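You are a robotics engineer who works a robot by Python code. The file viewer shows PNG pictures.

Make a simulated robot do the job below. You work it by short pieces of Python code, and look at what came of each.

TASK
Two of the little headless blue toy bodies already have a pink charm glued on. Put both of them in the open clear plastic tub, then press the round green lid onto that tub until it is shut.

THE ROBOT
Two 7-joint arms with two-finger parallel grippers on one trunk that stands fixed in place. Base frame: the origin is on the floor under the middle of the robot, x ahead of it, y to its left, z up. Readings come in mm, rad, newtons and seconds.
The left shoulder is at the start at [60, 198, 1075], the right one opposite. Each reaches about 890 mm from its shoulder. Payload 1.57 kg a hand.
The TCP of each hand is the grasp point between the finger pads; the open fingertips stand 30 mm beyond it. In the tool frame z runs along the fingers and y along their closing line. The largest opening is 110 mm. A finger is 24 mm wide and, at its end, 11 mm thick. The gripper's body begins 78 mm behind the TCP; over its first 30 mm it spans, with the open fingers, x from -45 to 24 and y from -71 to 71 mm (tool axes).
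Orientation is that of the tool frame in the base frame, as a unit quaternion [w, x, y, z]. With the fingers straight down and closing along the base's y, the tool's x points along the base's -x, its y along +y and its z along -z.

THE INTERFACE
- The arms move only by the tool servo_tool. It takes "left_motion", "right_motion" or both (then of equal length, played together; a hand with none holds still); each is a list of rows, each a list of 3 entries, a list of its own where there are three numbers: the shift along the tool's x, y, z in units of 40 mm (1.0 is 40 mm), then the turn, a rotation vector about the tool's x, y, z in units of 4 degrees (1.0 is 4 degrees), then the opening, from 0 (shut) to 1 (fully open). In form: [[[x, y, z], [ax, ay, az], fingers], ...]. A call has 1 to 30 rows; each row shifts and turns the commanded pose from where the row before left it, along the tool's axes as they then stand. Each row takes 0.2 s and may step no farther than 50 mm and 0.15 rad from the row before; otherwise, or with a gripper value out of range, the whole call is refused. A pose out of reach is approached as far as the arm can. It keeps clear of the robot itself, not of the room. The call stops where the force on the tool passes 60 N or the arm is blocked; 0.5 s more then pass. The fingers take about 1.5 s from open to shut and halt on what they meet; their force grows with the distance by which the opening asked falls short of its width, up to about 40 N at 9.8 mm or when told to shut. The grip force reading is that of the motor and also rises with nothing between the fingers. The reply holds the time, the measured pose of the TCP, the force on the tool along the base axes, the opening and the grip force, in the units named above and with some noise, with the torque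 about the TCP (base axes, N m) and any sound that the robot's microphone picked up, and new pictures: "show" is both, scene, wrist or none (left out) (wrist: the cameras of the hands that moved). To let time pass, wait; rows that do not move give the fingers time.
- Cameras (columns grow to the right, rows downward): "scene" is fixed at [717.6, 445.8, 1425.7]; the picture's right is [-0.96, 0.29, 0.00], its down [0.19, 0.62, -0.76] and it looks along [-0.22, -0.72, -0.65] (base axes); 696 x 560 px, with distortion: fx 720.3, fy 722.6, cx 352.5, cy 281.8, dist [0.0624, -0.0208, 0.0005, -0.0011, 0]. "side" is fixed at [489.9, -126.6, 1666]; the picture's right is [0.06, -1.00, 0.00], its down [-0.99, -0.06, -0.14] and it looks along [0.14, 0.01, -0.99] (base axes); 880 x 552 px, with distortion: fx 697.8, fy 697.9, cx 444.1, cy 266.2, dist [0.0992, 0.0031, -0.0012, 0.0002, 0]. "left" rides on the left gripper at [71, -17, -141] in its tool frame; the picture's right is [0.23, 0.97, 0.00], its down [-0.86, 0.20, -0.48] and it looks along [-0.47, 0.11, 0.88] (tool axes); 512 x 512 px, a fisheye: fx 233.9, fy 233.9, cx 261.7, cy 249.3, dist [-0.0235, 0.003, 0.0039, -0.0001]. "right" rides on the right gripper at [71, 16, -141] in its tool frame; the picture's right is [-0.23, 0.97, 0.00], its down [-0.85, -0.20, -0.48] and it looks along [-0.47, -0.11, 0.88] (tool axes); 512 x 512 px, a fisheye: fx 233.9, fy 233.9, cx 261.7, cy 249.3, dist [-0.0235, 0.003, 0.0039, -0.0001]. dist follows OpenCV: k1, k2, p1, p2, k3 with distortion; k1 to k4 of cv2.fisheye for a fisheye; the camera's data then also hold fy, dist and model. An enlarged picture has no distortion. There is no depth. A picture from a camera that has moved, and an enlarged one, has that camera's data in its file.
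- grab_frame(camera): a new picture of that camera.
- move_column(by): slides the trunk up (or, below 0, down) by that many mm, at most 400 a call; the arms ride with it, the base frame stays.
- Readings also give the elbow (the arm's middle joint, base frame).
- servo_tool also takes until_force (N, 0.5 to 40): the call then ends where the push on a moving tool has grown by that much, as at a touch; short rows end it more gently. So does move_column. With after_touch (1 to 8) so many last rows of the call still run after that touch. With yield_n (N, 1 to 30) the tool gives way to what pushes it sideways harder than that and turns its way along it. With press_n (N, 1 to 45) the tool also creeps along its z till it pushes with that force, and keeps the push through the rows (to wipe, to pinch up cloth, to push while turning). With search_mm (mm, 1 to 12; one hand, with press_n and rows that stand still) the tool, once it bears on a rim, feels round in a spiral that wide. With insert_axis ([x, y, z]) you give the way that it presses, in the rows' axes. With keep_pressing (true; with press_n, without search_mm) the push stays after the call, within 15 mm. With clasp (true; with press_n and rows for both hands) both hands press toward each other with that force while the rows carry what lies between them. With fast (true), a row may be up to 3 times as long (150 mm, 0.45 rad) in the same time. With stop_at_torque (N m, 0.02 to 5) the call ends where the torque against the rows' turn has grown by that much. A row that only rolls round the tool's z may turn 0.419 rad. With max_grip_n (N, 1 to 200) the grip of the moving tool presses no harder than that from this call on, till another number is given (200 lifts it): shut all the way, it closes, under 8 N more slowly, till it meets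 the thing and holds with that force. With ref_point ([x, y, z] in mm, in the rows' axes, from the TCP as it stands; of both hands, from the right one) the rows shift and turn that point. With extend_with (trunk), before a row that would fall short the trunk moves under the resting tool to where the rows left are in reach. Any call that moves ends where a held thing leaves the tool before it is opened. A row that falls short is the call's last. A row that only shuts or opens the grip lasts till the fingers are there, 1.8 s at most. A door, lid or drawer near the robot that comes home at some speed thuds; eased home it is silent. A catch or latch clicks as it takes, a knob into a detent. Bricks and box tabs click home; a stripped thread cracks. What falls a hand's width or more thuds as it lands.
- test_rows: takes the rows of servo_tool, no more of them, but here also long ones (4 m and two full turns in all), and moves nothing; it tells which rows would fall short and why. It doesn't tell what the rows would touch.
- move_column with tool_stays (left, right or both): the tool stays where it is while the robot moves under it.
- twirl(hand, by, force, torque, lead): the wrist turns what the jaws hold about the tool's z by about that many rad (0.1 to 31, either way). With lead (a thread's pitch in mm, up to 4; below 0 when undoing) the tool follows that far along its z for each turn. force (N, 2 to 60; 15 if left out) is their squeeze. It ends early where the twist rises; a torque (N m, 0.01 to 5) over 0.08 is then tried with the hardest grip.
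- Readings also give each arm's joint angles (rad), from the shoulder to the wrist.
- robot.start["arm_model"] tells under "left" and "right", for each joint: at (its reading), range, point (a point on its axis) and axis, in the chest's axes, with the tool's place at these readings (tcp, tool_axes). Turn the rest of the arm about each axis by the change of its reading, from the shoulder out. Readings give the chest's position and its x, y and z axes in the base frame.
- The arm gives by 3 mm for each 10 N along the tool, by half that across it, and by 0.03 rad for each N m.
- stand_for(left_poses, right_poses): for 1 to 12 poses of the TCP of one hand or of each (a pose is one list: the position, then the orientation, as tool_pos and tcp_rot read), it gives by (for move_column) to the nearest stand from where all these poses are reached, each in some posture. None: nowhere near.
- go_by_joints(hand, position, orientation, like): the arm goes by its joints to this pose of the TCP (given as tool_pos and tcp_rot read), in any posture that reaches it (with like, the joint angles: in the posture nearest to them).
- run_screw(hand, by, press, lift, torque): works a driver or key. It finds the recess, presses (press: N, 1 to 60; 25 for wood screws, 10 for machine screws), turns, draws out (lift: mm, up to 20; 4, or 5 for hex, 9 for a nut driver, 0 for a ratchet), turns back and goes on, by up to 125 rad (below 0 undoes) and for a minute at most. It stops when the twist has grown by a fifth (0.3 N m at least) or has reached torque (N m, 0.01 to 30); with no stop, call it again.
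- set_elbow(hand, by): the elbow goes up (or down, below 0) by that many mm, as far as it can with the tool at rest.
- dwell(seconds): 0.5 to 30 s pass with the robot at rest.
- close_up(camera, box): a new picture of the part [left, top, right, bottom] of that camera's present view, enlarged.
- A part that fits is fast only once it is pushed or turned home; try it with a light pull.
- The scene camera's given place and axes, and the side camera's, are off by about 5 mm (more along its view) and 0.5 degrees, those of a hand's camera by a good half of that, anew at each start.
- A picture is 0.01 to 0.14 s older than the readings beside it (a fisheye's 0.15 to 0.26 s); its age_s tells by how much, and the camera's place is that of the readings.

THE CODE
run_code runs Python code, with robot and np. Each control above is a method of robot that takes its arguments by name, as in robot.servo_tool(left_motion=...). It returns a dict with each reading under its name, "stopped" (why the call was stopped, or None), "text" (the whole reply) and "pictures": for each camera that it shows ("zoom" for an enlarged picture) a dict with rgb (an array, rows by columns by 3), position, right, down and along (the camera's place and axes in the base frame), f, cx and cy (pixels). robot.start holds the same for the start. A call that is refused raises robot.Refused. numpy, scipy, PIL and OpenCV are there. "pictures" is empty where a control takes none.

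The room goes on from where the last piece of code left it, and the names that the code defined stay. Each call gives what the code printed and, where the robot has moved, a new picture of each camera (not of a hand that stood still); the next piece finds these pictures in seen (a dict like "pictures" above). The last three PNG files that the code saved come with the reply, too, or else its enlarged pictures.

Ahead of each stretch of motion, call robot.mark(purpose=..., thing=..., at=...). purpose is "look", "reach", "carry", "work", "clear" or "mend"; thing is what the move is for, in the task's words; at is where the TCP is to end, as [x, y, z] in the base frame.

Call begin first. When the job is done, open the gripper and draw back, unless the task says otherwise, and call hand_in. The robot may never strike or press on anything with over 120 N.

Request:
begin()

```text
The code runs in /workdir/runs/start0.
clock: 0.0
left_tool_pos: [460.1, 44.7, 1035.5]
left_tcp_rot: [0.0, 0.0, 1.0, 0.0]
left_wrist_force: [-0.2, 0.2, -1.3]
left_moment: [-0.01, 0.06, -0.01]
left_opening: 109.9
left_finger_force: 0.1
left_joint angles: [-0.796, 0.386, -0.37, 1.726, -0.192, 1.211, 0.522]
left_elbow: [172.0, 202.5, 1360.6]
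right_tool_pos: [466.5, -284.2, 997.6]
right_tcp_rot: [-0.001, 0.0, 1.0, 0.001]
right_wrist_force: [0.5, -1.0, -0.7]
right_moment: [0.02, 0.02, 0.02]
right_opening: 110.1
right_finger_force: 0.0
right_joint angles: [0.047, 0.169, -0.01, 1.848, -0.386, 1.133, 0.11]
right_elbow: [148.7, -302.1, 1353.3]
trunk travel left (down, up): [-523.0, 67.0]
chest position: [1.6, -1.0, 1075.6]
chest axes: [[1.0, -0.0002, -0.0015], [0.0002, 1.0, 0.0006], [0.0015, -0.0006, 1.0]]
at 0 s; pictures: scene, right, left, side
```

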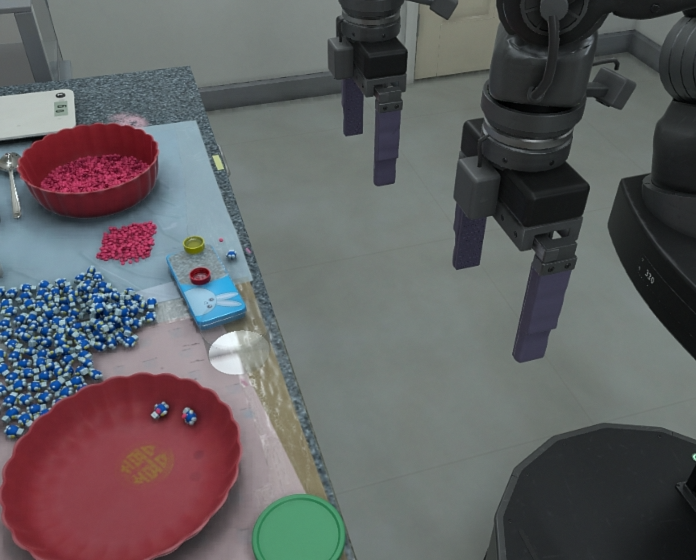

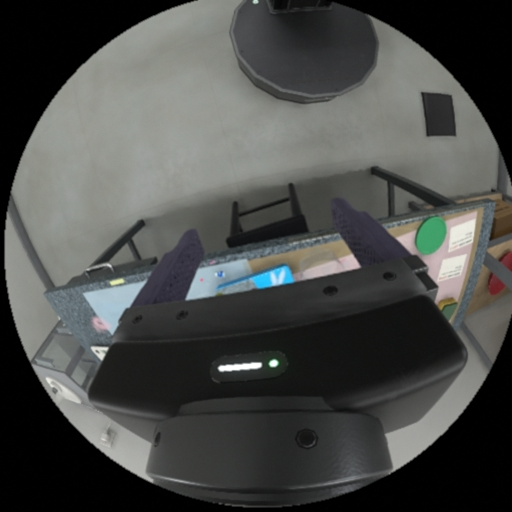

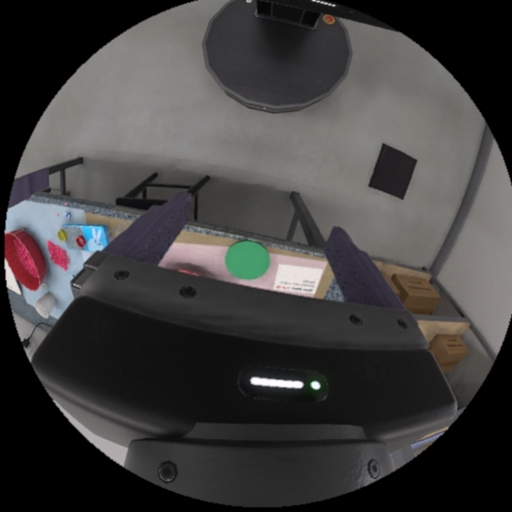

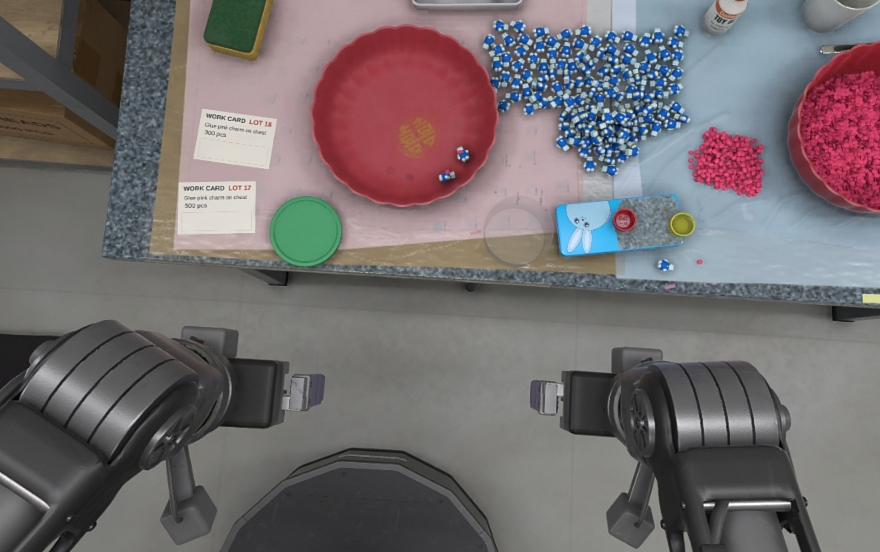

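```python
import cv2, json
from PIL import Image
print(robot.start.keys())
print(robot.start['arm_model'])
for k,v in robot.start['pictures'].items():
    print(k,{a:b for a,b in v.items() if a!='rgb'})
z1=robot.close_up(camera='side',box=[420,130,500,200])
z2=robot.close_up(camera='side',box=[460,180,580,290])
z3=robot.close_up(camera='side',box=[250,180,360,285])
for z in (z1,z2,z3):
    v=z['pictures']['zoom'];print(v['rgb'].shape,{a:b for a,b in v.items() if a!='rgb'})
```

```text
dict_keys(['stopped', 'text', 'clock', 'left_tool_pos', 'left_tcp_rot', 'left_wrist_force', 'left_moment', 'left_opening', 'left_finger_force', 'left_joint angles', 'left_elbow', 'right_tool_pos', 'right_tcp_rot', 'right_wrist_force', 'right_moment', 'right_opening', 'right_finger_force', 'right_joint angles', 'right_elbow', 'trunk travel left (down, up)', 'chest position', 'chest axes', 'pictures', 'arm_model'])
{'left': {'at': [-0.79622, 0.38607, -0.37071, 1.72648, -0.19146, 1.21056, 0.52168], 'range': [[-2.25147, 2.25147], [-1.46608, 2.05949], [-2.56563, 2.56563], [0.03491, 2.56563], [-2.86234, 2.86234], [-1.41372, 1.41372], [-3.00197, 3.00197]], 'point': [[58.6, 144.0, -150.3], [58.4, 199.1, 0.2], [82.6, 205.1, 89.2], [170.2, 202.6, 289.4], [271.4, 152.3, 285.1], [456.4, 45.9, 205.3], [456.6, 45.9, 135.3]], 'axis': [[-0.0014, 0.3435, 0.9392], [0.715, 0.6569, -0.2392], [-0.2619, -0.0655, -0.9629], [0.4317, 0.8844, -0.1776], [-0.8121, 0.4667, 0.3502], [0.4985, 0.8669, 0.0007], [-0.0025, 0.0007, 1.0]], 'slides': [False, False, False, False, False, False, False], 'tcp': [457.1, 45.8, -37.7], 'tool_axes': [[-1.0, 0.0002, -0.0025], [0.0002, 1.0, -0.0007], [0.0025, -0.0007, -1.0]]}, 'right': {'at': [0.0466, 0.1693, -0.0103, 1.84795, -0.38554, 1.13289, 0.10978], 'range': [[-2.25147, 2.25147],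 [-1.46608, 2.05949], [-2.56563, 2.56563], [0.03491, 2.56563], [-2.86234, 2.86234], [-1.41372, 1.41372], [-3.00197, 3.00197]], 'point': [[58.6, -142.9, -150.2], [58.4, -197.8, 0.4], [73.8, -229.6, 85.8], [145.3, -303.8, 278.6], [257.5, -305.1, 263.6], [462.7, -282.6, 167.5], [462.9, -282.6, 97.5]], 'axis': [[0.0014, 0.3423, -0.9396], [0.0462, 0.9386, 0.342], [0.167, -0.3448, 0.9237], [0.0563, 0.9387, 0.3402], [0.9011, 0.099, -0.4222], [-0.1095, 0.994, -0.0007], [0.002, -0.0005, -1.0]], 'slides': [False, False, False, False, False, False, False], 'tcp': [463.2, -282.7, -75.5], 'tool_axes': [[-1.0, 0.0001, -0.002], [0.0001, 1.0, -0.0005], [0.002, -0.0005, -1.0]]}}
scene {'position': array([ 717.6,  445.8, 1425.7]), 'right': array([-0.9562,  0.2927,  0.    ]), 'down': array([ 0.1909,  0.6234, -0.7583]), 'along': array([-0.222, -0.725, -0.652]), 'f': 720.3, 'cx': 352.5, 'cy': 281.8, 'fy': 722.6, 'dist': array([ 0.0624, -0.0208,  0.0005, -0.0011,  0.    ]), 'model': 'radial', 'age_s': 0.105}
right {'position': array([ 395.7, -268.1, 1137.3]), 'right': array([ 2.286e-01,  9.735e-01, -2.000e-04]), 'down': array([ 0.8555, -0.2008,  0.4773]), 'along': array([ 0.4646, -0.1093, -0.8787]), 'f': 233.9, 'cx': 261.7, 'cy': 249.3, 'fy': 233.9, 'dist': array([-0.0235,  0.003 ,  0.0039, -0.0001]), 'model': 'fisheye', 'age_s': 0.177}
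left {'position': array([ 388.9,   26.2, 1175. ]), 'right': array([-2.271e-01,  9.739e-01,  3.000e-04]), 'down': array([0.8554, 0.1992, 0.4781]), 'along': array([ 0.4656,  0.1088, -0.8782]), 'f': 233.9, 'cx': 261.7, 'cy': 249.3, 'fy': 233.9, 'dist': array([-0.0235,  0.003 ,  0.0039, -0.0001]), 'model': 'fisheye', 'age_s': 0.206}
side {'position': array([ 489.9, -126.6, 1666. ]), 'right': array([ 0.0608, -0.9982,  0.    ]), 'down': array([-0.9887, -0.0602, -0.1374]), 'along': array([ 0.1371,  0.0083, -0.9905]), 'f': 697.8, 'cx': 444.1, 'cy': 266.2, 'fy': 697.9, 'dist': array([ 0.0992,  0.0031, -0.0012,  0.0002,  0.    ]), 'model': 'radial', 'age_s': 0.119}
(548, 880, 3) {'position': array([ 489.9, -126.6, 1666. ]), 'right': array([ 0.0608, -0.9982,  0.    ]), 'down': array([-0.9887, -0.0602, -0.1374]), 'along': array([ 0.1371,  0.0083, -0.9905]), 'f': 5505.8, 'cx': 315.0, 'cy': 1069.4, 'age_s': 0.119}
(548, 880, 3) {'position': array([ 489.9, -126.6, 1666. ]), 'right': array([ 0.0608, -0.9982,  0.    ]), 'down': array([-0.9887, -0.0602, -0.1374]), 'along': array([ 0.1371,  0.0083, -0.9905]), 'f': 3485.0, 'cx': 62.2, 'cy': 429.6, 'age_s': 0.119}
(548, 880, 3) {'position': array([ 489.9, -126.6, 1666. ]), 'right': array([ 0.0608, -0.9982,  0.    ]), 'down': array([-0.9887, -0.0602, -0.1374]), 'along': array([ 0.1371,  0.0083, -0.9905]), 'f': 3657.6, 'cx': 1164.6, 'cy': 450.0, 'age_s': 0.119}
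at 0 s; pictures: 002_zoom.png, 003_zoom.png, 004_zoom.png
```

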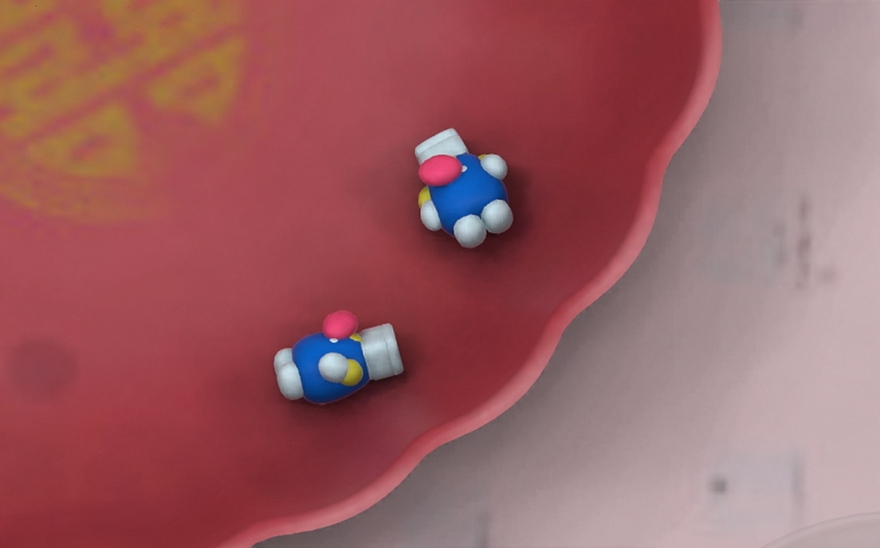

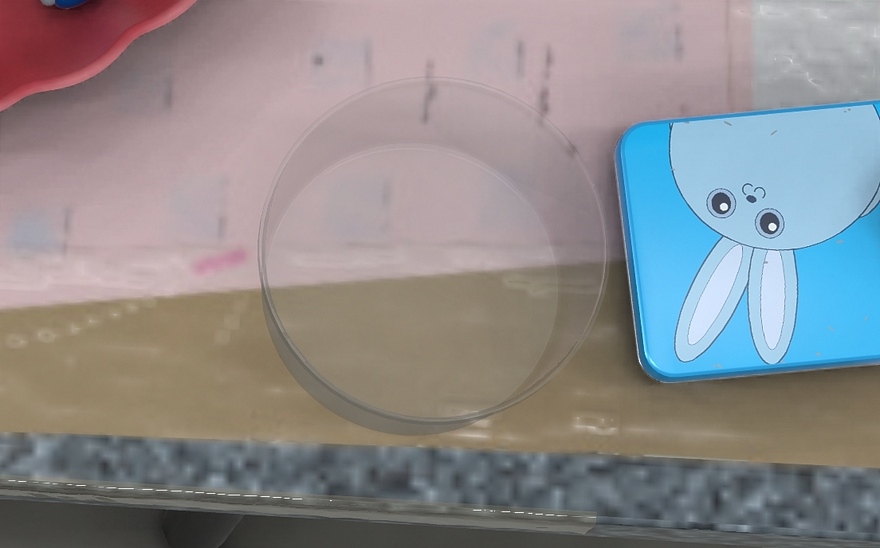

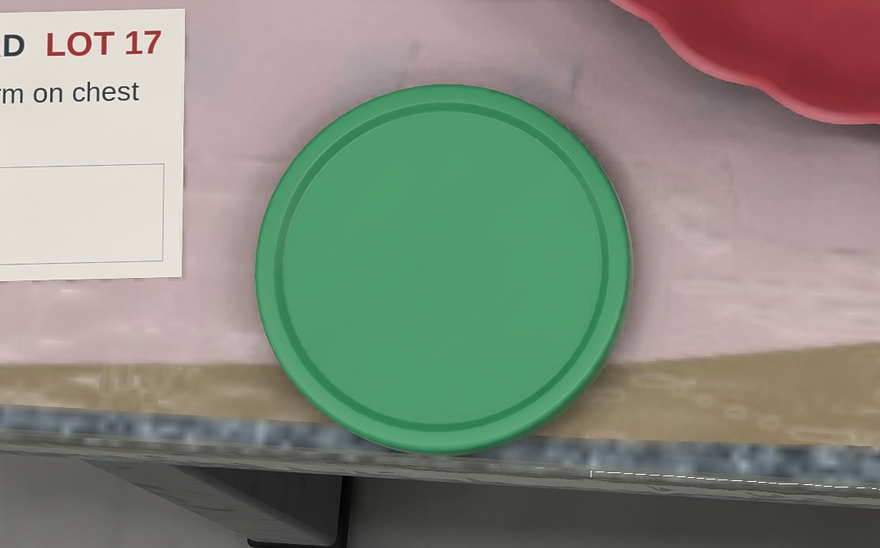

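```python
s1=robot.close_up(camera='scene',box=[135,375,215,445])
s2=robot.close_up(camera='scene',box=[185,290,295,390])
s3=robot.close_up(camera='scene',box=[240,470,360,560])
for z in (s1,s2,s3):
    v=z['pictures']['zoom'];print(v['rgb'].shape,{a:b for a,b in v.items() if a!='rgb'})
```

```text
(562, 696, 3) {'position': array([ 717.6,  445.8, 1425.7]), 'right': array([-0.9562,  0.2927,  0.    ]), 'down': array([ 0.1909,  0.6234, -0.7583]), 'along': array([-0.222, -0.725, -0.652]), 'f': 5819.3, 'cx': 1771.7, 'cy': -744.8, 'age_s': 0.105}
(562, 696, 3) {'position': array([ 717.6,  445.8, 1425.7]), 'right': array([-0.9562,  0.2927,  0.    ]), 'down': array([ 0.1909,  0.6234, -0.7583]), 'along': array([-0.222, -0.725, -0.652]), 'f': 4069.8, 'cx': 981.2, 'cy': -46.2, 'age_s': 0.105}
(562, 696, 3) {'position': array([ 717.6,  445.8, 1425.7]), 'right': array([-0.9562,  0.2927,  0.    ]), 'down': array([ 0.1909,  0.6234, -0.7583]), 'along': array([-0.222, -0.725, -0.652]), 'f': 4203.1, 'cx': 652.1, 'cy': -1064.7, 'age_s': 0.105}
at 0 s; pictures: 005_zoom.png, 006_zoom.png, 007_zoom.png
```

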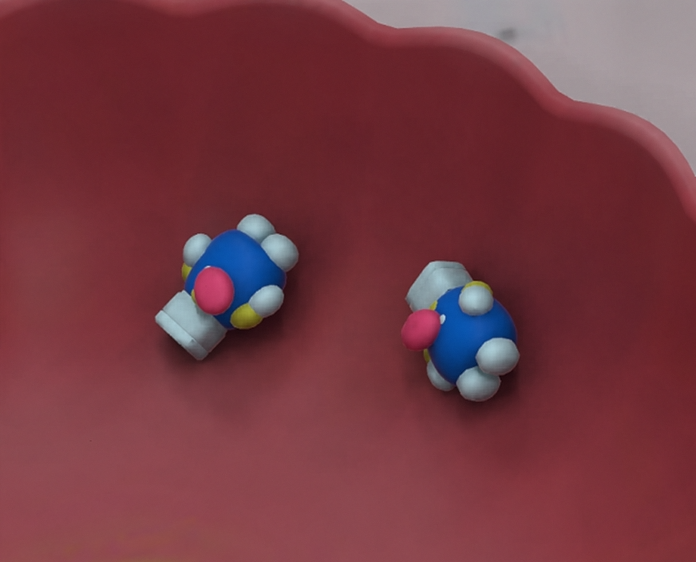

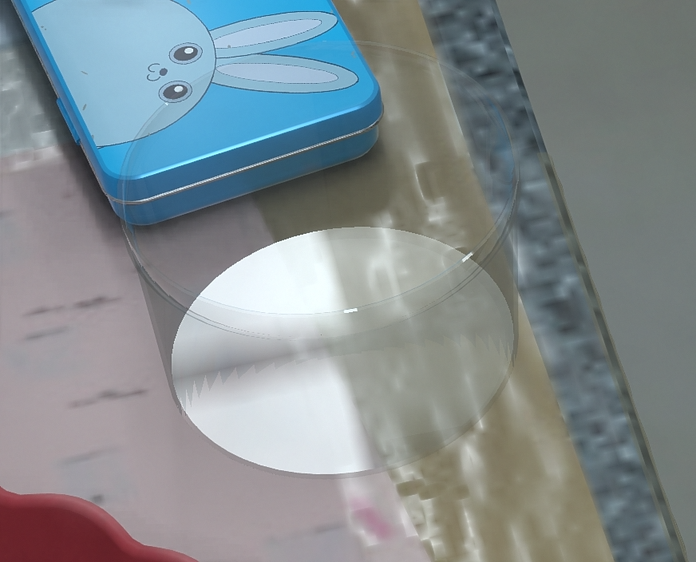

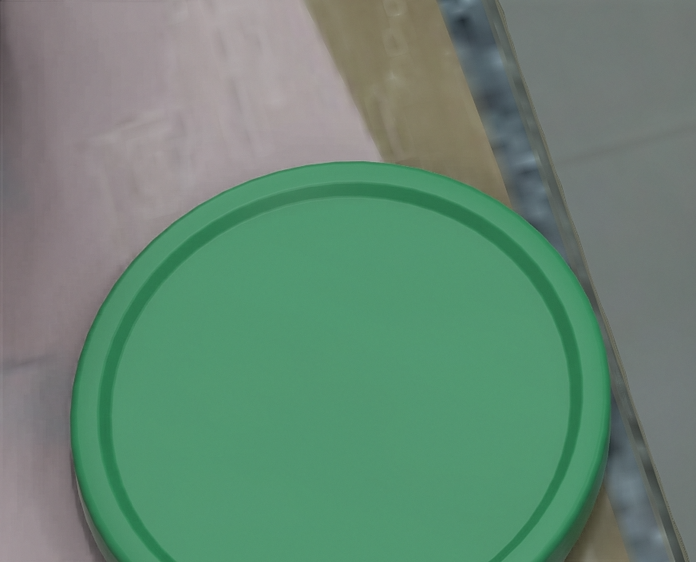

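```python
from scipy.spatial.transform import Rotation as Rot
from scipy.optimize import least_squares
np.set_printoptions(precision=2,suppress=True,linewidth=160)
def Z(r): return r['pictures']['zoom']
def camR(c):
    M=np.array([c['right'],c['down'],c['along']]).T
    u,s,vt=np.linalg.svd(M); return u@vt
def Kof(c): return np.array([[c['f'],0,c['cx']],[0,c.get('fy',c['f']),c['cy']],[0,0,1.]])
def ray(c,uv):
    uv=np.array(uv,float).reshape(-1,1,2)
    m=c.get('model')
    if m=='fisheye': n=cv2.fisheye.undistortPoints(uv,Kof(c),np.array(c['dist'],float)).reshape(-1,2)
    elif m=='radial': n=cv2.undistortPoints(uv,Kof(c),np.array(c['dist'],float)).reshape(-1,2)
    else: n=(uv.reshape(-1,2)-[c['cx'],c['cy']])/[c['f'],c.get('fy',c['f'])]
    d=np.c_[n,np.ones(len(n))]@camR(c).T
    d/=np.linalg.norm(d,axis=1)[:,None]
    return d[0] if len(d)==1 else d
def proj(c,P):
    P=np.array(P,float).reshape(-1,3)
    q=(P-c['position'])@camR(c)
    m=c.get('model')
    if m=='fisheye': uv=cv2.fisheye.projectPoints(q.reshape(-1,1,3),np.zeros(3),np.zeros(3),Kof(c),np.array(c['dist'],float))[0].reshape(-1,2)
    elif m=='radial': uv=cv2.projectPoints(q.reshape(-1,1,3),np.zeros(3),np.zeros(3),Kof(c),np.array(c['dist'],float))[0].reshape(-1,2)
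    else: uv=q[:,:2]/q[:,2:]*[c['f'],c.get('fy',c['f'])]+[c['cx'],c['cy']]
    return uv[0] if len(uv)==1 else uv
def tri(*obs):
    A=np.zeros((3,3));b=np.zeros(3);L=[]
    for c,uv in obs:
        d=ray(c,uv);M=np.eye(3)-np.outer(d,d);A+=M;b+=M@c['position'];L.append((M,c['position']))
    P=np.linalg.solve(A,b)
    return P,[round(float(np.linalg.norm(M@(P-p))),2) for M,p in L]
def onz(c,uv,z):
    d=ray(c,uv); d2=np.atleast_2d(d)
    P=c['position']+d2*((z-c['position'][2])/d2[:,2])[:,None]
    return P[0] if d.ndim==1 else P
print('charmA',tri((Z(z1),(440,170)),(Z(s1),(213,290))))
print('bodyA',tri((Z(z1),(467,193)),(Z(s1),(236,279))))
print('charmB',tri((Z(z1),(340,325)),(Z(s1),(421,329))))
print('bodyB',tri((Z(z1),(328,367)),(Z(s1),(472,336))))
print('eye1',tri((Z(z2),(720,203)),(Z(s2),(175,91))))
print('eye2',tri((Z(z2),(769,223)),(Z(s2),(185,53))))
print('pink spot',tri((Z(z2),(220,262)),(Z(s2),(372,521))))
print('dark spot',tri((Z(z2),(318,61)),(Z(s2),(97,498))))
print('lid c',tri((Z(z3),(442,268)),(Z(s3),(341,410))))
z4=robot.close_up(camera='side',box=[600,190,720,295])
z5=robot.close_up(camera='side',box=[475,10,700,180])
```

```text
charmA (array([ 771.45, -131.54,  768.03]), [3.21, 3.21])
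bodyA (array([ 768.68, -136.29,  764.01]), [2.94, 2.94])
charmB (array([ 743.8 , -116.37,  767.27]), [3.23, 3.23])
bodyB (array([ 737.05, -114.78,  765.13]), [3.27, 3.27])
eye1 (array([ 688.34, -288.56,  770.7 ]), [4.32, 4.32])
eye2 (array([ 683.95, -301.65,  770.36]), [4.41, 4.41])
pink spot (array([ 667.69, -159.24,  751.66]), [3.7, 3.7])
dark spot (array([ 724.09, -182.44,  752.62]), [3.83, 3.83])
lid c (array([653.51,  64.39, 760.37]), [3.26, 3.26])
at 0 s; pictures: 008_zoom.png, 009_zoom.png
```

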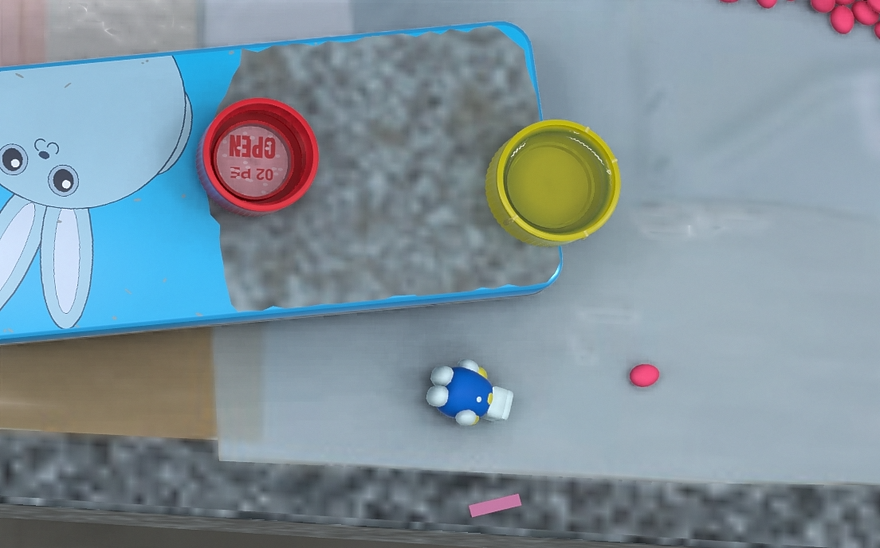

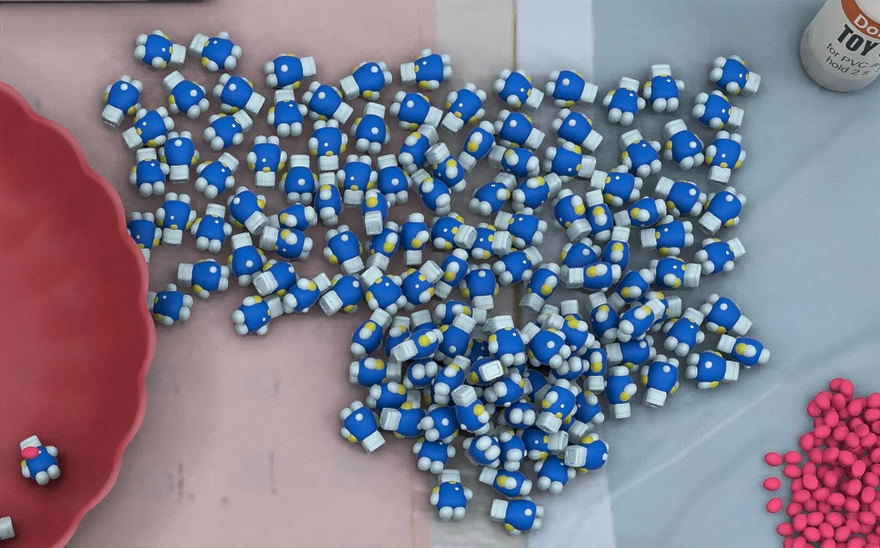

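```python
f1=robot.close_up(camera='scene',box=[430,190,600,380])
f2=robot.close_up(camera='scene',box=[315,70,430,200])
f3=robot.close_up(camera='side',box=[255,350,355,430])
```

```text
at 0 s; pictures: 010_zoom.png, 011_zoom.png, 012_zoom.png
```

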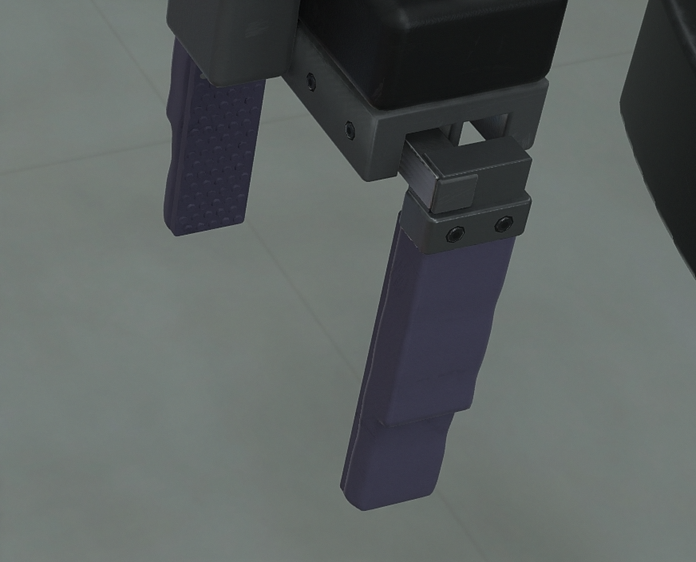

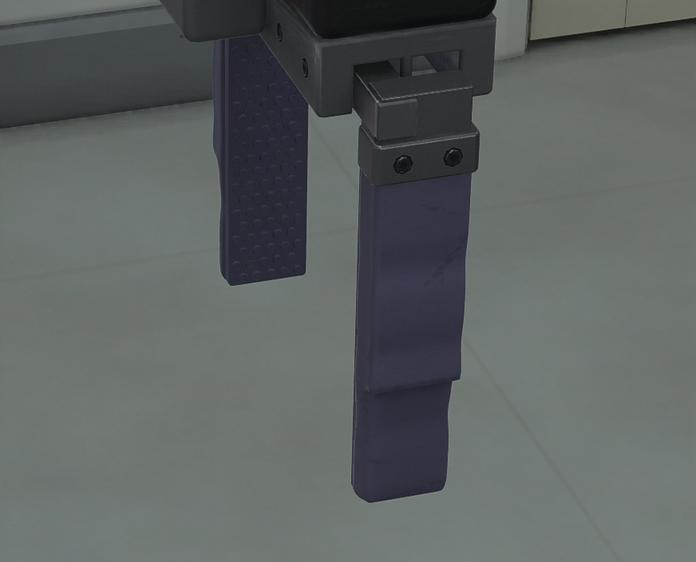

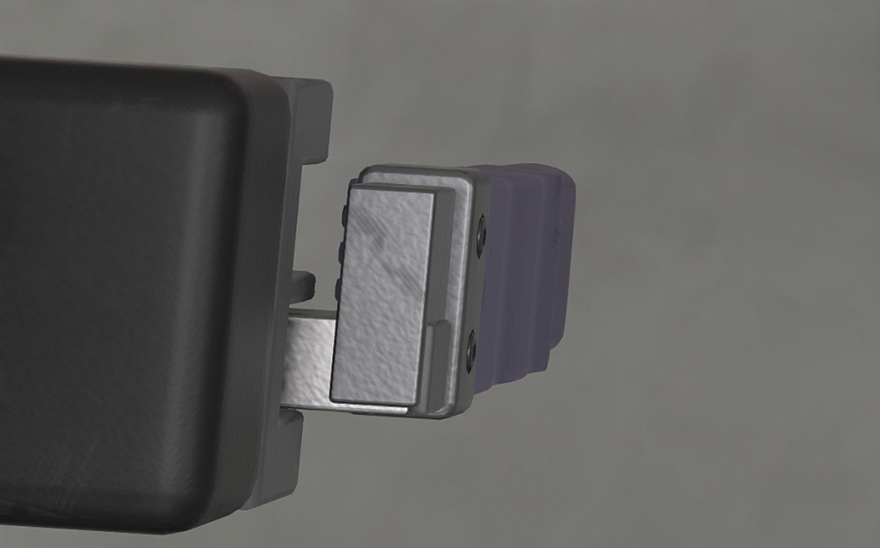

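```python
f4=robot.close_up(camera='side',box=[500,355,600,435])
l1=robot.close_up(camera='left',box=[195,205,345,320])
r1=robot.close_up(camera='right',box=[190,215,360,320])
for z in (l1,r1):
    v=z['pictures']['zoom'];print(v['rgb'].shape,{a:b for a,b in v.items() if a!='rgb'})
```

```text
(512, 512, 3) {'position': array([ 388.9,   26.2, 1175. ]), 'right': array([-0.23,  0.97,  0.  ]), 'down': array([0.86, 0.2 , 0.48]), 'along': array([ 0.47,  0.11, -0.88]), 'f': 741.2, 'cx': 225.3, 'cy': 208.7, 'age_s': 0.206}
(512, 512, 3) {'position': array([ 395.7, -268.1, 1137.3]), 'right': array([ 0.23,  0.97, -0.  ]), 'down': array([ 0.86, -0.2 ,  0.48]), 'along': array([ 0.46, -0.11, -0.88]), 'f': 644.8, 'cx': 211.6, 'cy': 198.7, 'age_s': 0.177}
at 0 s; pictures: 013_zoom.png, 014_zoom.png, 015_zoom.png
```

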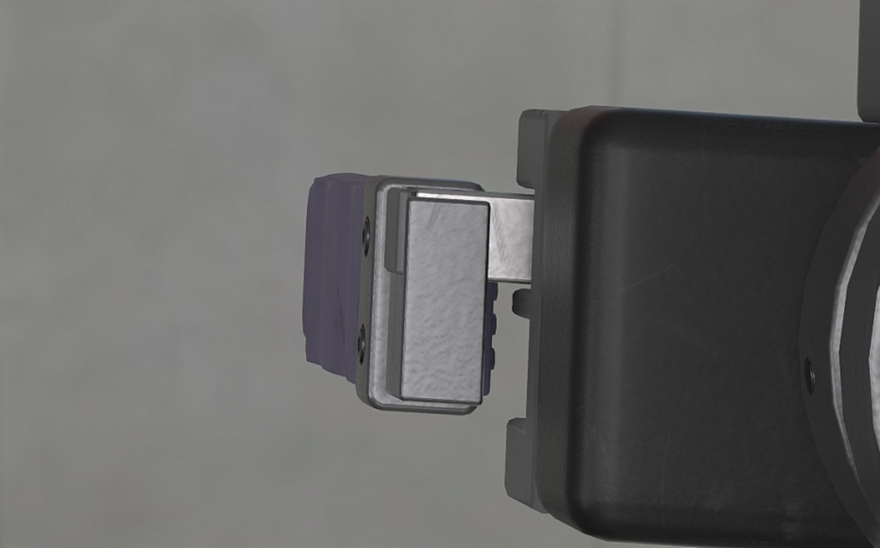

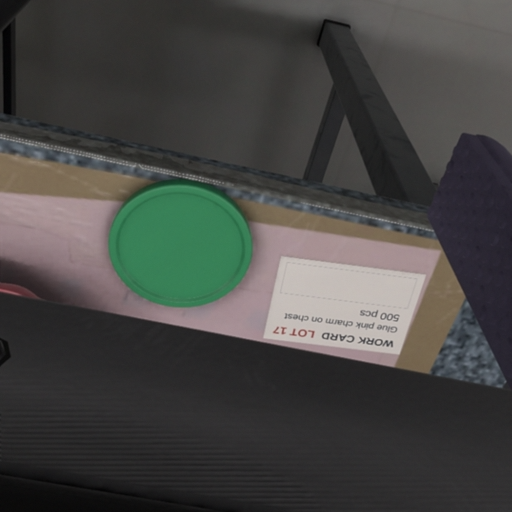

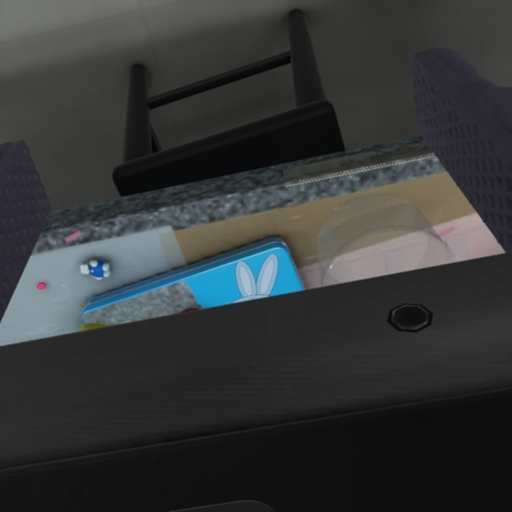

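```python
def pose(r,h):
    q=r[h+'_tcp_rot']; return np.array(r[h+'_tool_pos'],float),Rot.from_quat([q[1],q[2],q[3],q[0]]).as_matrix()
pL,RL=pose(robot.start,'left');pR,RR=pose(robot.start,'right')
for nm,c,p,R in (('f1',Z(f1),pL,RL),('f2',Z(f2),pR,RR),('f3',Z(f3),pL,RL),('f4',Z(f4),pR,RR),('l1',Z(l1),pL,RL),('r1',Z(r1),pR,RR)):
    print(nm,c['f'])
    for y in (-66,-55,55,66):
        print('  ',y,[proj(c,p+R@[x,y,30]) for x in (-12,12)])
print(f1.keys())
s4=robot.close_up(camera='scene',box=[160,215,270,305])
r2=robot.close_up(camera='right',box=[185,245,255,305])
r3=robot.close_up(camera='right',box=[260,225,365,295])
```

```text
f1 2140.7
   -66 [array([181.68, 209.03]), array([252.25, 194.94])]
   -55 [array([195.95, 230.55]), array([267.25, 216.12])]
   55 [array([360.18, 478.29]), array([439.71, 459.64])]
   66 [array([379.13, 506.87]), array([459.58, 487.69])]
f2 3144.5
   -66 [array([245.86, 259.54]), array([323.18, 247.73])]
   -55 [array([256.73, 277.19]), array([334.66, 265.17])]
   55 [array([376.76, 472.12]), array([461.3 , 457.76])]
   66 [array([390.03, 493.67]), array([475.29, 479.03])]
f3 4806.3
   -66 [array([609.02, 178.2 ]), array([594.26, 357.62])]
   -55 [array([528.29, 173.21]), array([513.12, 352.59])]
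   55 [array([-277.8 ,  123.47]), array([-297.03,  302.34])]
   66 [array([-358.29,  118.5 ]), array([-377.92,  297.33])]
f4 4806.3
   -66 [array([1267.33,  234.97]), array([1264.66,  405.48])]
   -55 [array([1190.53,  230.24]), array([1187.49,  400.71])]
   55 [array([423.42, 182.99]), array([416.65, 353.06])]
   66 [array([346.8 , 178.27]), array([339.65, 348.3 ])]
l1 741.2
   -66 [array([-39.6 , 130.12]), array([-33.3 ,  36.14])]
   -55 [array([  5.37, 139.48]), array([14.54, 46.76])]
   55 [array([424.76, 226.77]), array([458.75, 145.36])]
   66 [array([463.9 , 234.91]), array([500.02, 154.52])]
r1 644.8
   -66 [array([ 11.88, 218.98]), array([-19.25, 148.9 ])]
   -55 [array([ 45.96, 211.85]), array([ 16.69, 140.88])]
   55 [array([411.76, 135.37]), array([404.22,  54.38])]
   66 [array([451.04, 127.16]), array([446.02,  45.05])]
dict_keys(['stopped', 'text', '2.97 times; it has an f, cx and cy of its own', 'pictures'])
at 0 s; pictures: 016_zoom.png, 017_zoom.png, 018_zoom.png
```

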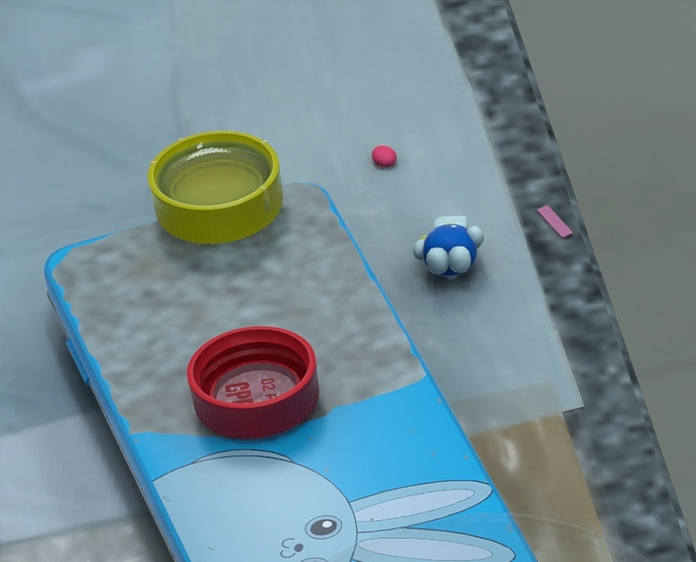

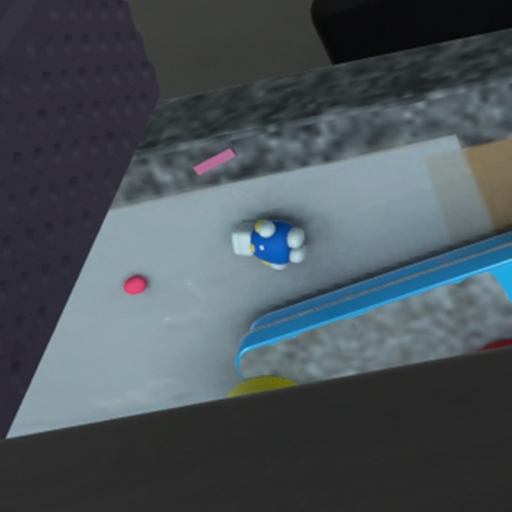

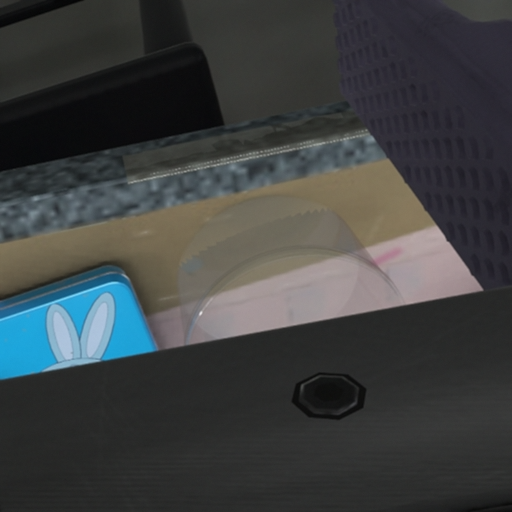

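```python
r4=robot.close_up(camera='right',box=[160,215,220,275])
r5=robot.close_up(camera='right',box=[315,185,375,245])
l2=robot.close_up(camera='left',box=[155,180,215,240])
l3=robot.close_up(camera='left',box=[310,215,370,275])
def draw(c,pts,col=(255,255,0),img=None,r=2):
    im=(c['rgb'].copy() if img is None else img)
    for uv in np.atleast_2d(proj(c,pts)):
        if np.all(np.abs(uv)<1e4): cv2.circle(im,(int(round(uv[0]*16)),int(round(uv[1]*16))),r*16,col,-1,cv2.LINE_AA,4)
    return im
def gam(im,g=0.6): return (255*(im/255.)**g).astype(np.uint8)
tips=np.array([[x,y,30] for x in(-12,12) for y in (-55,55)])
ims=[draw(Z(z),p+tips@R.T,img=gam(Z(z)['rgb'])) for z,p,R in ((r4,pR,RR),(r5,pR,RR),(l2,pL,RL),(l3,pL,RL))]
Image.fromarray(np.hstack(ims[:2])).save('a.png');Image.fromarray(np.hstack(ims[2:])).save('b.png')
l4=robot.close_up(camera='left',box=[45,195,125,265])
Image.fromarray(Z(l4)['rgb']).save('c.png')
```

```text
at 0 s; pictures: a.png, b.png, c.png
```

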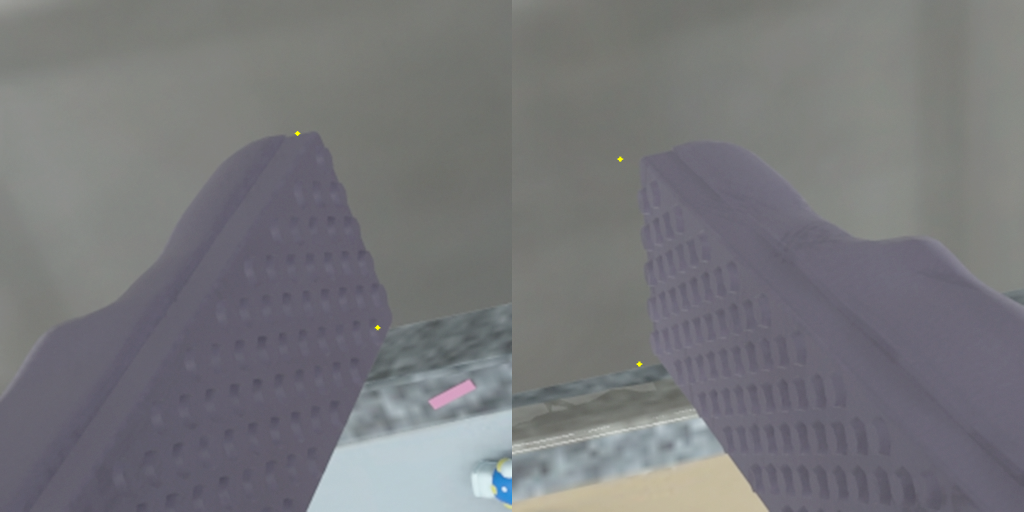

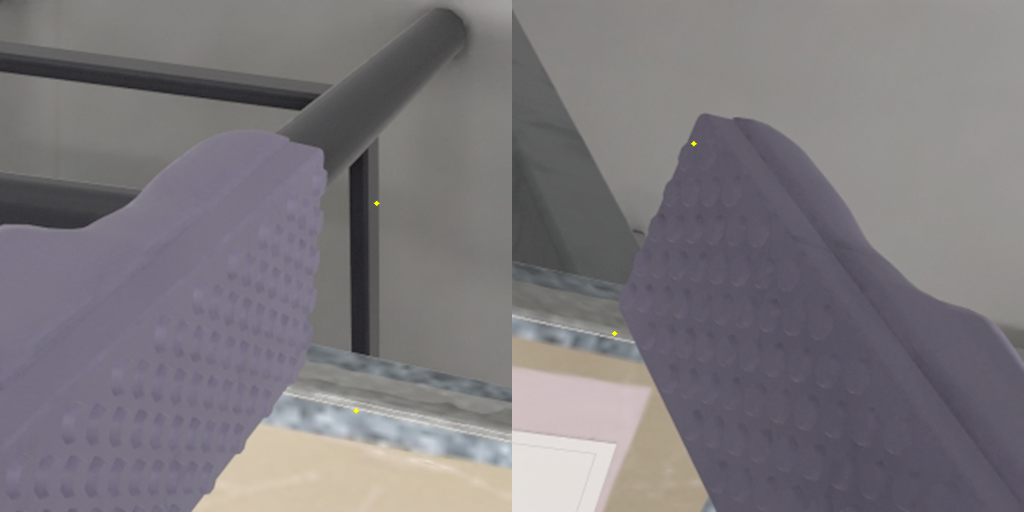

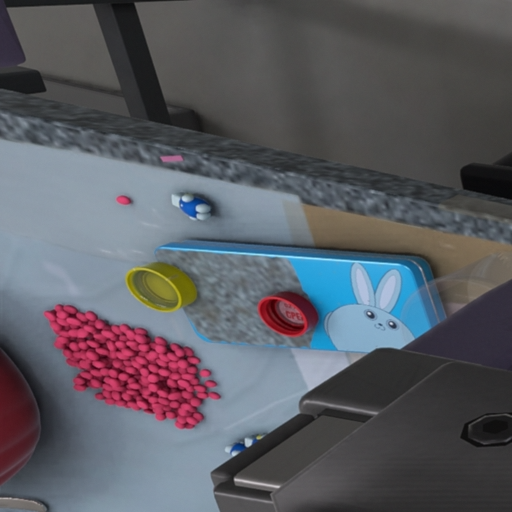

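```python
CAMS=['scene','side','left','right']
CP={k:np.zeros(6) for k in CAMS}
def tag(c,name,R=None):
    c['name']=name; c['Rt']=np.eye(3) if R is None else R; return c
for z in (s1,s2,s3,s4,f1,f2): tag(Z(z),'scene')
for z in (z1,z2,z3,z4,z5,f3,f4): tag(Z(z),'side')
for z in (l1,l2,l3,l4): tag(Z(z),'left',RL)
for z in (r1,r2,r3,r4,r5): tag(Z(z),'right',RR)
P0=robot.start['pictures']
tag(P0['scene'],'scene');tag(P0['side'],'side');tag(P0['left'],'left',RL);tag(P0['right'],'right',RR)
def cor(c,cp=None):
    x=(CP if cp is None else cp)[c['name']]
    Q=Rot.from_rotvec(c['Rt']@np.radians(x[3:])).as_matrix()
    d=dict(c); d['position']=c['position']+c['Rt']@x[:3]
    for k in('right','down','along'): d[k]=Q@c[k]
    return d
W={ # world points
'charmA':[(z1,(440,170)),(s1,(213,290))],
'charmB':[(z1,(340,325)),(s1,(421,329))],
'eye1':[(z2,(720,203)),(s2,(175,91)),(z4,(12,158))],
'eye2':[(z2,(769,223)),(s2,(185,53)),(s4,(323,527)),(z4,(63,180))],
'pink':[(z2,(220,262)),(s2,(372,521)),(r3,(387,256))],
'dark':[(z2,(318,61)),(s2,(97,498))],
'lone':[(z4,(644,375.5)),(s4,(384,156)),(r2,(135.5,285)),(l4,(124,200))],
'strip':[(z4,(495.5,505.5)),(s4,(555,221.5)),(r2,(214.5,162)),(l4,(171.5,158.5))],
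'corner':[(z4,(219,461)),(s4,(583,407)),(r2,(456,136))],
'tape':[(z2,(596,518)),(r3,(129,182))],
'lidc':[(z3,(442,267)),(l1,(181.5,245.5))],
'card1':[(z3,(185,9)),(l1,(263,339))],
'card2':[(z3,(181.5,276.5)),(l1,(281,256))],
}
W={k:[(Z(z),uv) for z,uv in v] for k,v in W.items()}
W['eye1'].append((Z(l4),(393,324.5)));W['eye2'].append((Z(l4),(370,314)))
# tool points: (pic, pose, name, signs, uv)
G0={'tip':[12,55,30],'scr':[7.5,72,-55],'pl_o':[12,68,-70],'pl_i':[12,58,-70]}
GS={'tip':[.5,.5,.7],'scr':[10,10,20],'pl_o':[10,10,20],'pl_i':[10,10,20]}
PL=(pL,RL);PR=(pR,RR)
T=[(f1,PL,'tip',(-1,-1),(176,236)),(f1,PL,'tip',(1,-1),(245,224)),(f1,PL,'tip',(-1,1),(341,488)),
(f2,PR,'tip',(-1,-1),(230,286)),(f2,PR,'tip',(1,-1),(306,274)),(f2,PR,'tip',(-1,1),(352,484)),
(f1,PL,'scr',(-1,1),(455,235)),(f1,PL,'scr',(1,1),(504,224)),(f2,PR,'scr',(-1,1),(403,164)),(f2,PR,'scr',(1,1),(453,157)),
(f4,PR,'scr',(-1,1),(366,236)),(f4,PR,'scr',(1,1),(362,344)),(f3,PL,'scr',(-1,-1),(481,236)),(f3,PL,'scr',(1,-1),(472,352)),
(f3,PL,'pl_i',(-1,-1),(350,186)),(f3,PL,'pl_o',(-1,-1),(436,191)),(f3,PL,'pl_o',(1,-1),(421,405)),(f3,PL,'pl_i',(1,-1),(331,401)),
(f4,PR,'pl_o',(-1,1),(408,198)),(f4,PR,'pl_i',(-1,1),(490,203)),(f4,PR,'pl_i',(1,1),(482,404)),(f4,PR,'pl_o',(1,1),(401,400)),
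(r4,PR,'tip',(1,-1),(319,132)),(r4,PR,'tip',(-1,-1),(392,322)),(r5,PR,'tip',(1,1),(642-512,158)),(r5,PR,'tip',(-1,1),(657-512,355)),
(l2,PL,'tip',(1,-1),(323,150)),(l2,PL,'tip',(-1,-1),(306,355)),(l3,PL,'tip',(1,1),(702-512,114)),(l3,PL,'tip',(-1,1),(620-512,303))]
T=[(Z(a),b,c,d,e) for a,b,c,d,e in T]
def ang_res(c,P,uv):
    # residual in mm at the point
    d=ray(c,uv); v=P-c['position']; R=camR(c)
    e1=np.cross(R[:,1],d);e1/=np.linalg.norm(e1);e2=np.cross(d,e1)
    return np.array([v@e1,v@e2]),np.linalg.norm(v)
def BA(verbose=True):
    global CP,WP,G
    wn=list(W);gn=list(G0)
    x0=np.concatenate([CP[k] for k in CAMS]+[tri(*[(cor(c),uv) for c,uv in W[k]])[0] for k in wn]+[np.array(G0[k],float) for k in gn])
    def un(x):
        cp={k:x[6*i:6*i+6] for i,k in enumerate(CAMS)};o=24
        wp={k:x[o+3*i:o+3*i+3] for i,k in enumerate(wn)};o+=3*len(wn)
        g={k:x[o+3*i:o+3*i+3] for i,k in enumerate(gn)}
        return cp,wp,g
    def f(x,show=False):
        cp,wp,g=un(x);r=[];cache={}
        def cc(c):
            if id(c) not in cache: cache[id(c)]=cor(c,cp)
            return cache[id(c)]
        for k in CAMS:
            s=1 if k in('scene','side') else .6
            c=P0[k];t=camR(c).T@(c['Rt']@cp[k][:3])
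            r+=list(t/(s*np.array([4,4,9])))+list(cp[k][3:]/(s*.4))
        for k in gn: r+=list((g[k]-G0[k])/GS[k])
        for k in wn:
            for c,uv in W[k]:
                e,D=ang_res(cc(c),wp[k],uv); r+=list(e/np.hypot(.3,D/c['f']*1.))
                if show: print(k,c['name'],e)
        for c,(p,R),n,sg,uv in T:
            e,D=ang_res(cc(c),p+R@(g[n]*[sg[0],sg[1],1]),uv); r+=list(e/np.hypot(.4,D/c['f']*1.5))
            if show: print(n,c['name'],sg,e)
        return np.array(r)
    s=least_squares(f,x0,loss='soft_l1',diff_step=None,x_scale=1.0)
    CP,WP,G=un(s.x)
    if verbose: f(s.x,True)
    print('cost',s.cost,len(s.fun));print(CP);print(WP);print(G)
BA()
```

```text
charmA side [-0.    0.01]
charmA scene [-0.01 -0.  ]
charmB side [-0.01  0.04]
charmB scene [-0.04 -0.01]
eye1 side [ 0.1  -0.09]
eye1 scene [-0.05  0.03]
eye1 side [-0.11  0.19]
eye1 left [-0.17  0.19]
eye2 side [ 0.07 -0.01]
eye2 scene [0.05 0.  ]
eye2 scene [-0.  0.]
eye2 side [-0.01  0.02]
eye2 left [0.26 0.33]
pink side [-0.08  0.1 ]
pink scene [-0.17 -0.06]
pink right [-0.01 -0.15]
dark side [ 0.04 -0.13]
dark scene [0.11 0.02]
lone side [0.05 0.1 ]
lone scene [0.04 0.13]
lone right [0.02 0.2 ]
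lone left [-0.26 -0.1 ]
strip side [-0.11  0.03]
strip scene [-0.02  0.03]
strip right [-0.1   0.09]
strip left [-0.06 -0.22]
corner side [ 0.02 -0.29]
corner scene [ 0.07 -0.07]
corner right [ 0.01 -0.2 ]
tape side [ 0.05 -0.02]
tape right [ 0.07 -0.05]
lidc side [0.04 0.02]
lidc left [0.14 0.09]
card1 side [-0.03 -0.  ]
card1 left [-0.1  -0.04]
card2 side [0.01 0.  ]
card2 left [0.05 0.02]
tip scene (-1, -1) [-0.07  0.19]
tip scene (1, -1) [-0.24 -0.41]
tip scene (-1, 1) [-0.05 -0.17]
tip scene (-1, -1) [ 0.26 -0.08]
tip scene (1, -1) [-0.    0.05]
tip scene (-1, 1) [ 0.06 -0.01]
scr scene (-1, 1) [0.18 0.04]
scr scene (1, 1) [0.16 0.21]
scr scene (-1, 1) [-0.17  0.  ]
scr scene (1, 1) [-0.09 -0.08]
scr side (-1, 1) [0.08 0.06]
scr side (1, 1) [-0.03  0.08]
scr side (-1, -1) [0.03 0.11]
scr side (1, -1) [-0.11  0.04]
pl_i side (-1, -1) [ 0.06 -0.04]
pl_o side (-1, -1) [0.22 0.  ]
pl_o side (1, -1) [-0.27  0.06]
pl_i side (1, -1) [-0.05 -0.05]
pl_o side (-1, 1) [ 0.1  -0.09]
pl_i side (-1, 1) [ 0.03 -0.02]
pl_i side (1, 1) [-0.02 -0.01]
pl_o side (1, 1) [-0.12 -0.22]
tip right (1, -1) [-0.15  0.07]
tip right (-1, -1) [ 0.08 -0.39]
tip right (1, 1) [-0.09  0.18]
tip right (-1, 1) [0.12 0.12]
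tip left (1, -1) [ 0.15 -0.12]
tip left (-1, -1) [0.   0.67]
tip left (1, 1) [-0.05 -0.34]
tip left (-1, 1) [-0.04 -0.01]
cost 11.676448534390541 170
{'scene': array([-0.32,  0.85,  3.84,  0.1 ,  0.26, -0.34]), 'side': array([ 0.55, -0.7 ,  0.21, -0.35,  0.09,  0.22]), 'left': array([-5.24,  3.56,  5.57,  0.09, -0.34, -0.34]), 'right': array([ 0.82, -1.43, -2.19,  0.16,  0.06, -0.04])}
{'charmA': array([ 768.09, -135.83,  765.68]), 'charmB': array([ 740.36, -120.69,  764.66]), 'eye1': array([ 684.47, -293.11,  769.5 ]), 'eye2': array([ 679.95, -306.17,  769.29]), 'pink': array([ 663.79, -163.75,  749.13]), 'dark': array([ 720.42, -186.92,  750.42]), 'lone': array([ 643.15, -458.41,  751.07]), 'strip': array([ 607.82, -421.71,  750.17]), 'corner': array([ 614.9 , -352.  ,  749.92]), 'tape': array([ 601.41, -266.98,  751.41]), 'lidc': array([649.65,  60.46, 756.02]), 'card1': array([711.99, 131.99, 755.88]), 'card2': array([643.21, 126.28, 754.29])}
{'tip': array([11.61, 55.82, 30.17]), 'scr': array([  6.53,  72.24, -70.96]), 'pl_o': array([ 11.85,  69.31, -84.26]), 'pl_i': array([ 11.84,  59.69, -85.28])}
at 0 s; pictures: none, as the robot has not moved
```

```python
FLAT=['pink','dark','strip','corner','tape','card1','card2']
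def BA(verbose=False):
    global CP,WP,G
    wn=list(W);gn=list(G0)
    x0=np.concatenate([CP[k] for k in CAMS]+[tri(*[(cor(c),uv) for c,uv in W[k]])[0] for k in wn]+[np.array(G0[k],float) for k in gn])
    def un(x):
        cp={k:x[6*i:6*i+6] for i,k in enumerate(CAMS)};o=24
        wp={k:x[o+3*i:o+3*i+3] for i,k in enumerate(wn)};o+=3*len(wn)
        g={k:x[o+3*i:o+3*i+3] for i,k in enumerate(gn)}
        return cp,wp,g
    def f(x,show=False):
        cp,wp,g=un(x);r=[];cache={}
        def cc(c):
            if id(c) not in cache: cache[id(c)]=cor(c,cp)
            return cache[id(c)]
        for k in CAMS:
            s=1 if k in('scene','side') else .6
            c=P0[k];t=camR(c).T@(c['Rt']@cp[k][:3])
            r+=list(t/(s*np.array([4,4,9])))+list(cp[k][3:]/(s*.4))
        for k in gn: r+=list((g[k]-G0[k])/GS[k])
        zz=np.array([wp[k][2] for k in FLAT]); r+=list((zz-zz.mean())/.4)
        for k in wn:
            for c,uv in W[k]:
                e,D=ang_res(cc(c),wp[k],uv); r+=list(e/np.hypot(.3,D/c['f']*1.))
                if show and (verbose or np.abs(e).max()>.5): print(k,c['name'],e)
        for c,(p,R),n,sg,uv in T:
            e,D=ang_res(cc(c),p+R@(g[n]*[sg[0],sg[1],1]),uv); r+=list(e/np.hypot(.4,D/c['f']*1.5))
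            if show and (verbose or np.abs(e).max()>.5): print(n,c['name'],sg,e)
        return np.array(r)
    s=least_squares(f,x0,loss='soft_l1')
    CP,WP,G=un(s.x)
    f(s.x,True)
    print('cost',s.cost,len(s.fun));print(CP);print(WP);print(G)
BA()
t1=robot.close_up(camera='scene',box=[195,290,287,382]);tag(Z(t1),'scene')
t2=robot.close_up(camera='side',box=[472,186,564,278]);tag(Z(t2),'side')
def enh(im,k=4):
    g=cv2.GaussianBlur(im.astype(np.float32),(0,0),0.8);b=cv2.GaussianBlur(g,(0,0),5)
    return np.clip(g+k*(g-b),0,255).astype(np.uint8)
Image.fromarray(enh(Z(t1)['rgb'])).save('a.png');Image.fromarray(enh(Z(t2)['rgb'])).save('b.png')
l5=robot.close_up(camera='left',box=[217,230,279,290]);tag(Z(l5),'left',RL)
Image.fromarray(gam(Z(l5)['rgb'])).save('c.png')
```

```text
eye2 left [0.01 0.58]
card1 left [ 0.04 -0.63]
tip left (-1, -1) [-0.    0.51]
cost 13.740239883636388 177
{'scene': array([-0.36,  0.91,  4.34,  0.11,  0.23, -0.35]), 'side': array([-0.17, -0.76, -0.35, -0.34,  0.02,  0.19]), 'left': array([-5.76,  3.58,  5.12,  0.15, -0.15, -0.47]), 'right': array([ 1.01, -1.53, -2.34,  0.13,  0.02, -0.04])}
{'charmA': array([ 768.38, -135.93,  765.68]), 'charmB': array([ 740.64, -120.77,  764.65]), 'eye1': array([ 684.67, -293.11,  769.48]), 'eye2': array([ 680.14, -306.15,  769.32]), 'pink': array([ 663.96, -163.58,  749.8 ]), 'dark': array([ 720.72, -187.08,  750.15]), 'lone': array([ 643.31, -458.31,  751.15]), 'strip': array([ 608.01, -421.67,  750.12]), 'corner': array([ 615.09, -351.89,  750.04]), 'tape': array([ 601.98, -267.02,  750.14]), 'lidc': array([650.67,  61.02, 752.49]), 'card1': array([713.95, 133.47, 750.12]), 'card2': array([644.36, 127.31, 750.07])}
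{'tip': array([11.6 , 55.88, 30.18]), 'scr': array([  6.52,  72.35, -71.08]), 'pl_o': array([ 11.84,  69.39, -84.14]), 'pl_i': array([ 11.83,  59.79, -85.22])}
at 0 s; pictures: a.png, b.png, c.png
```

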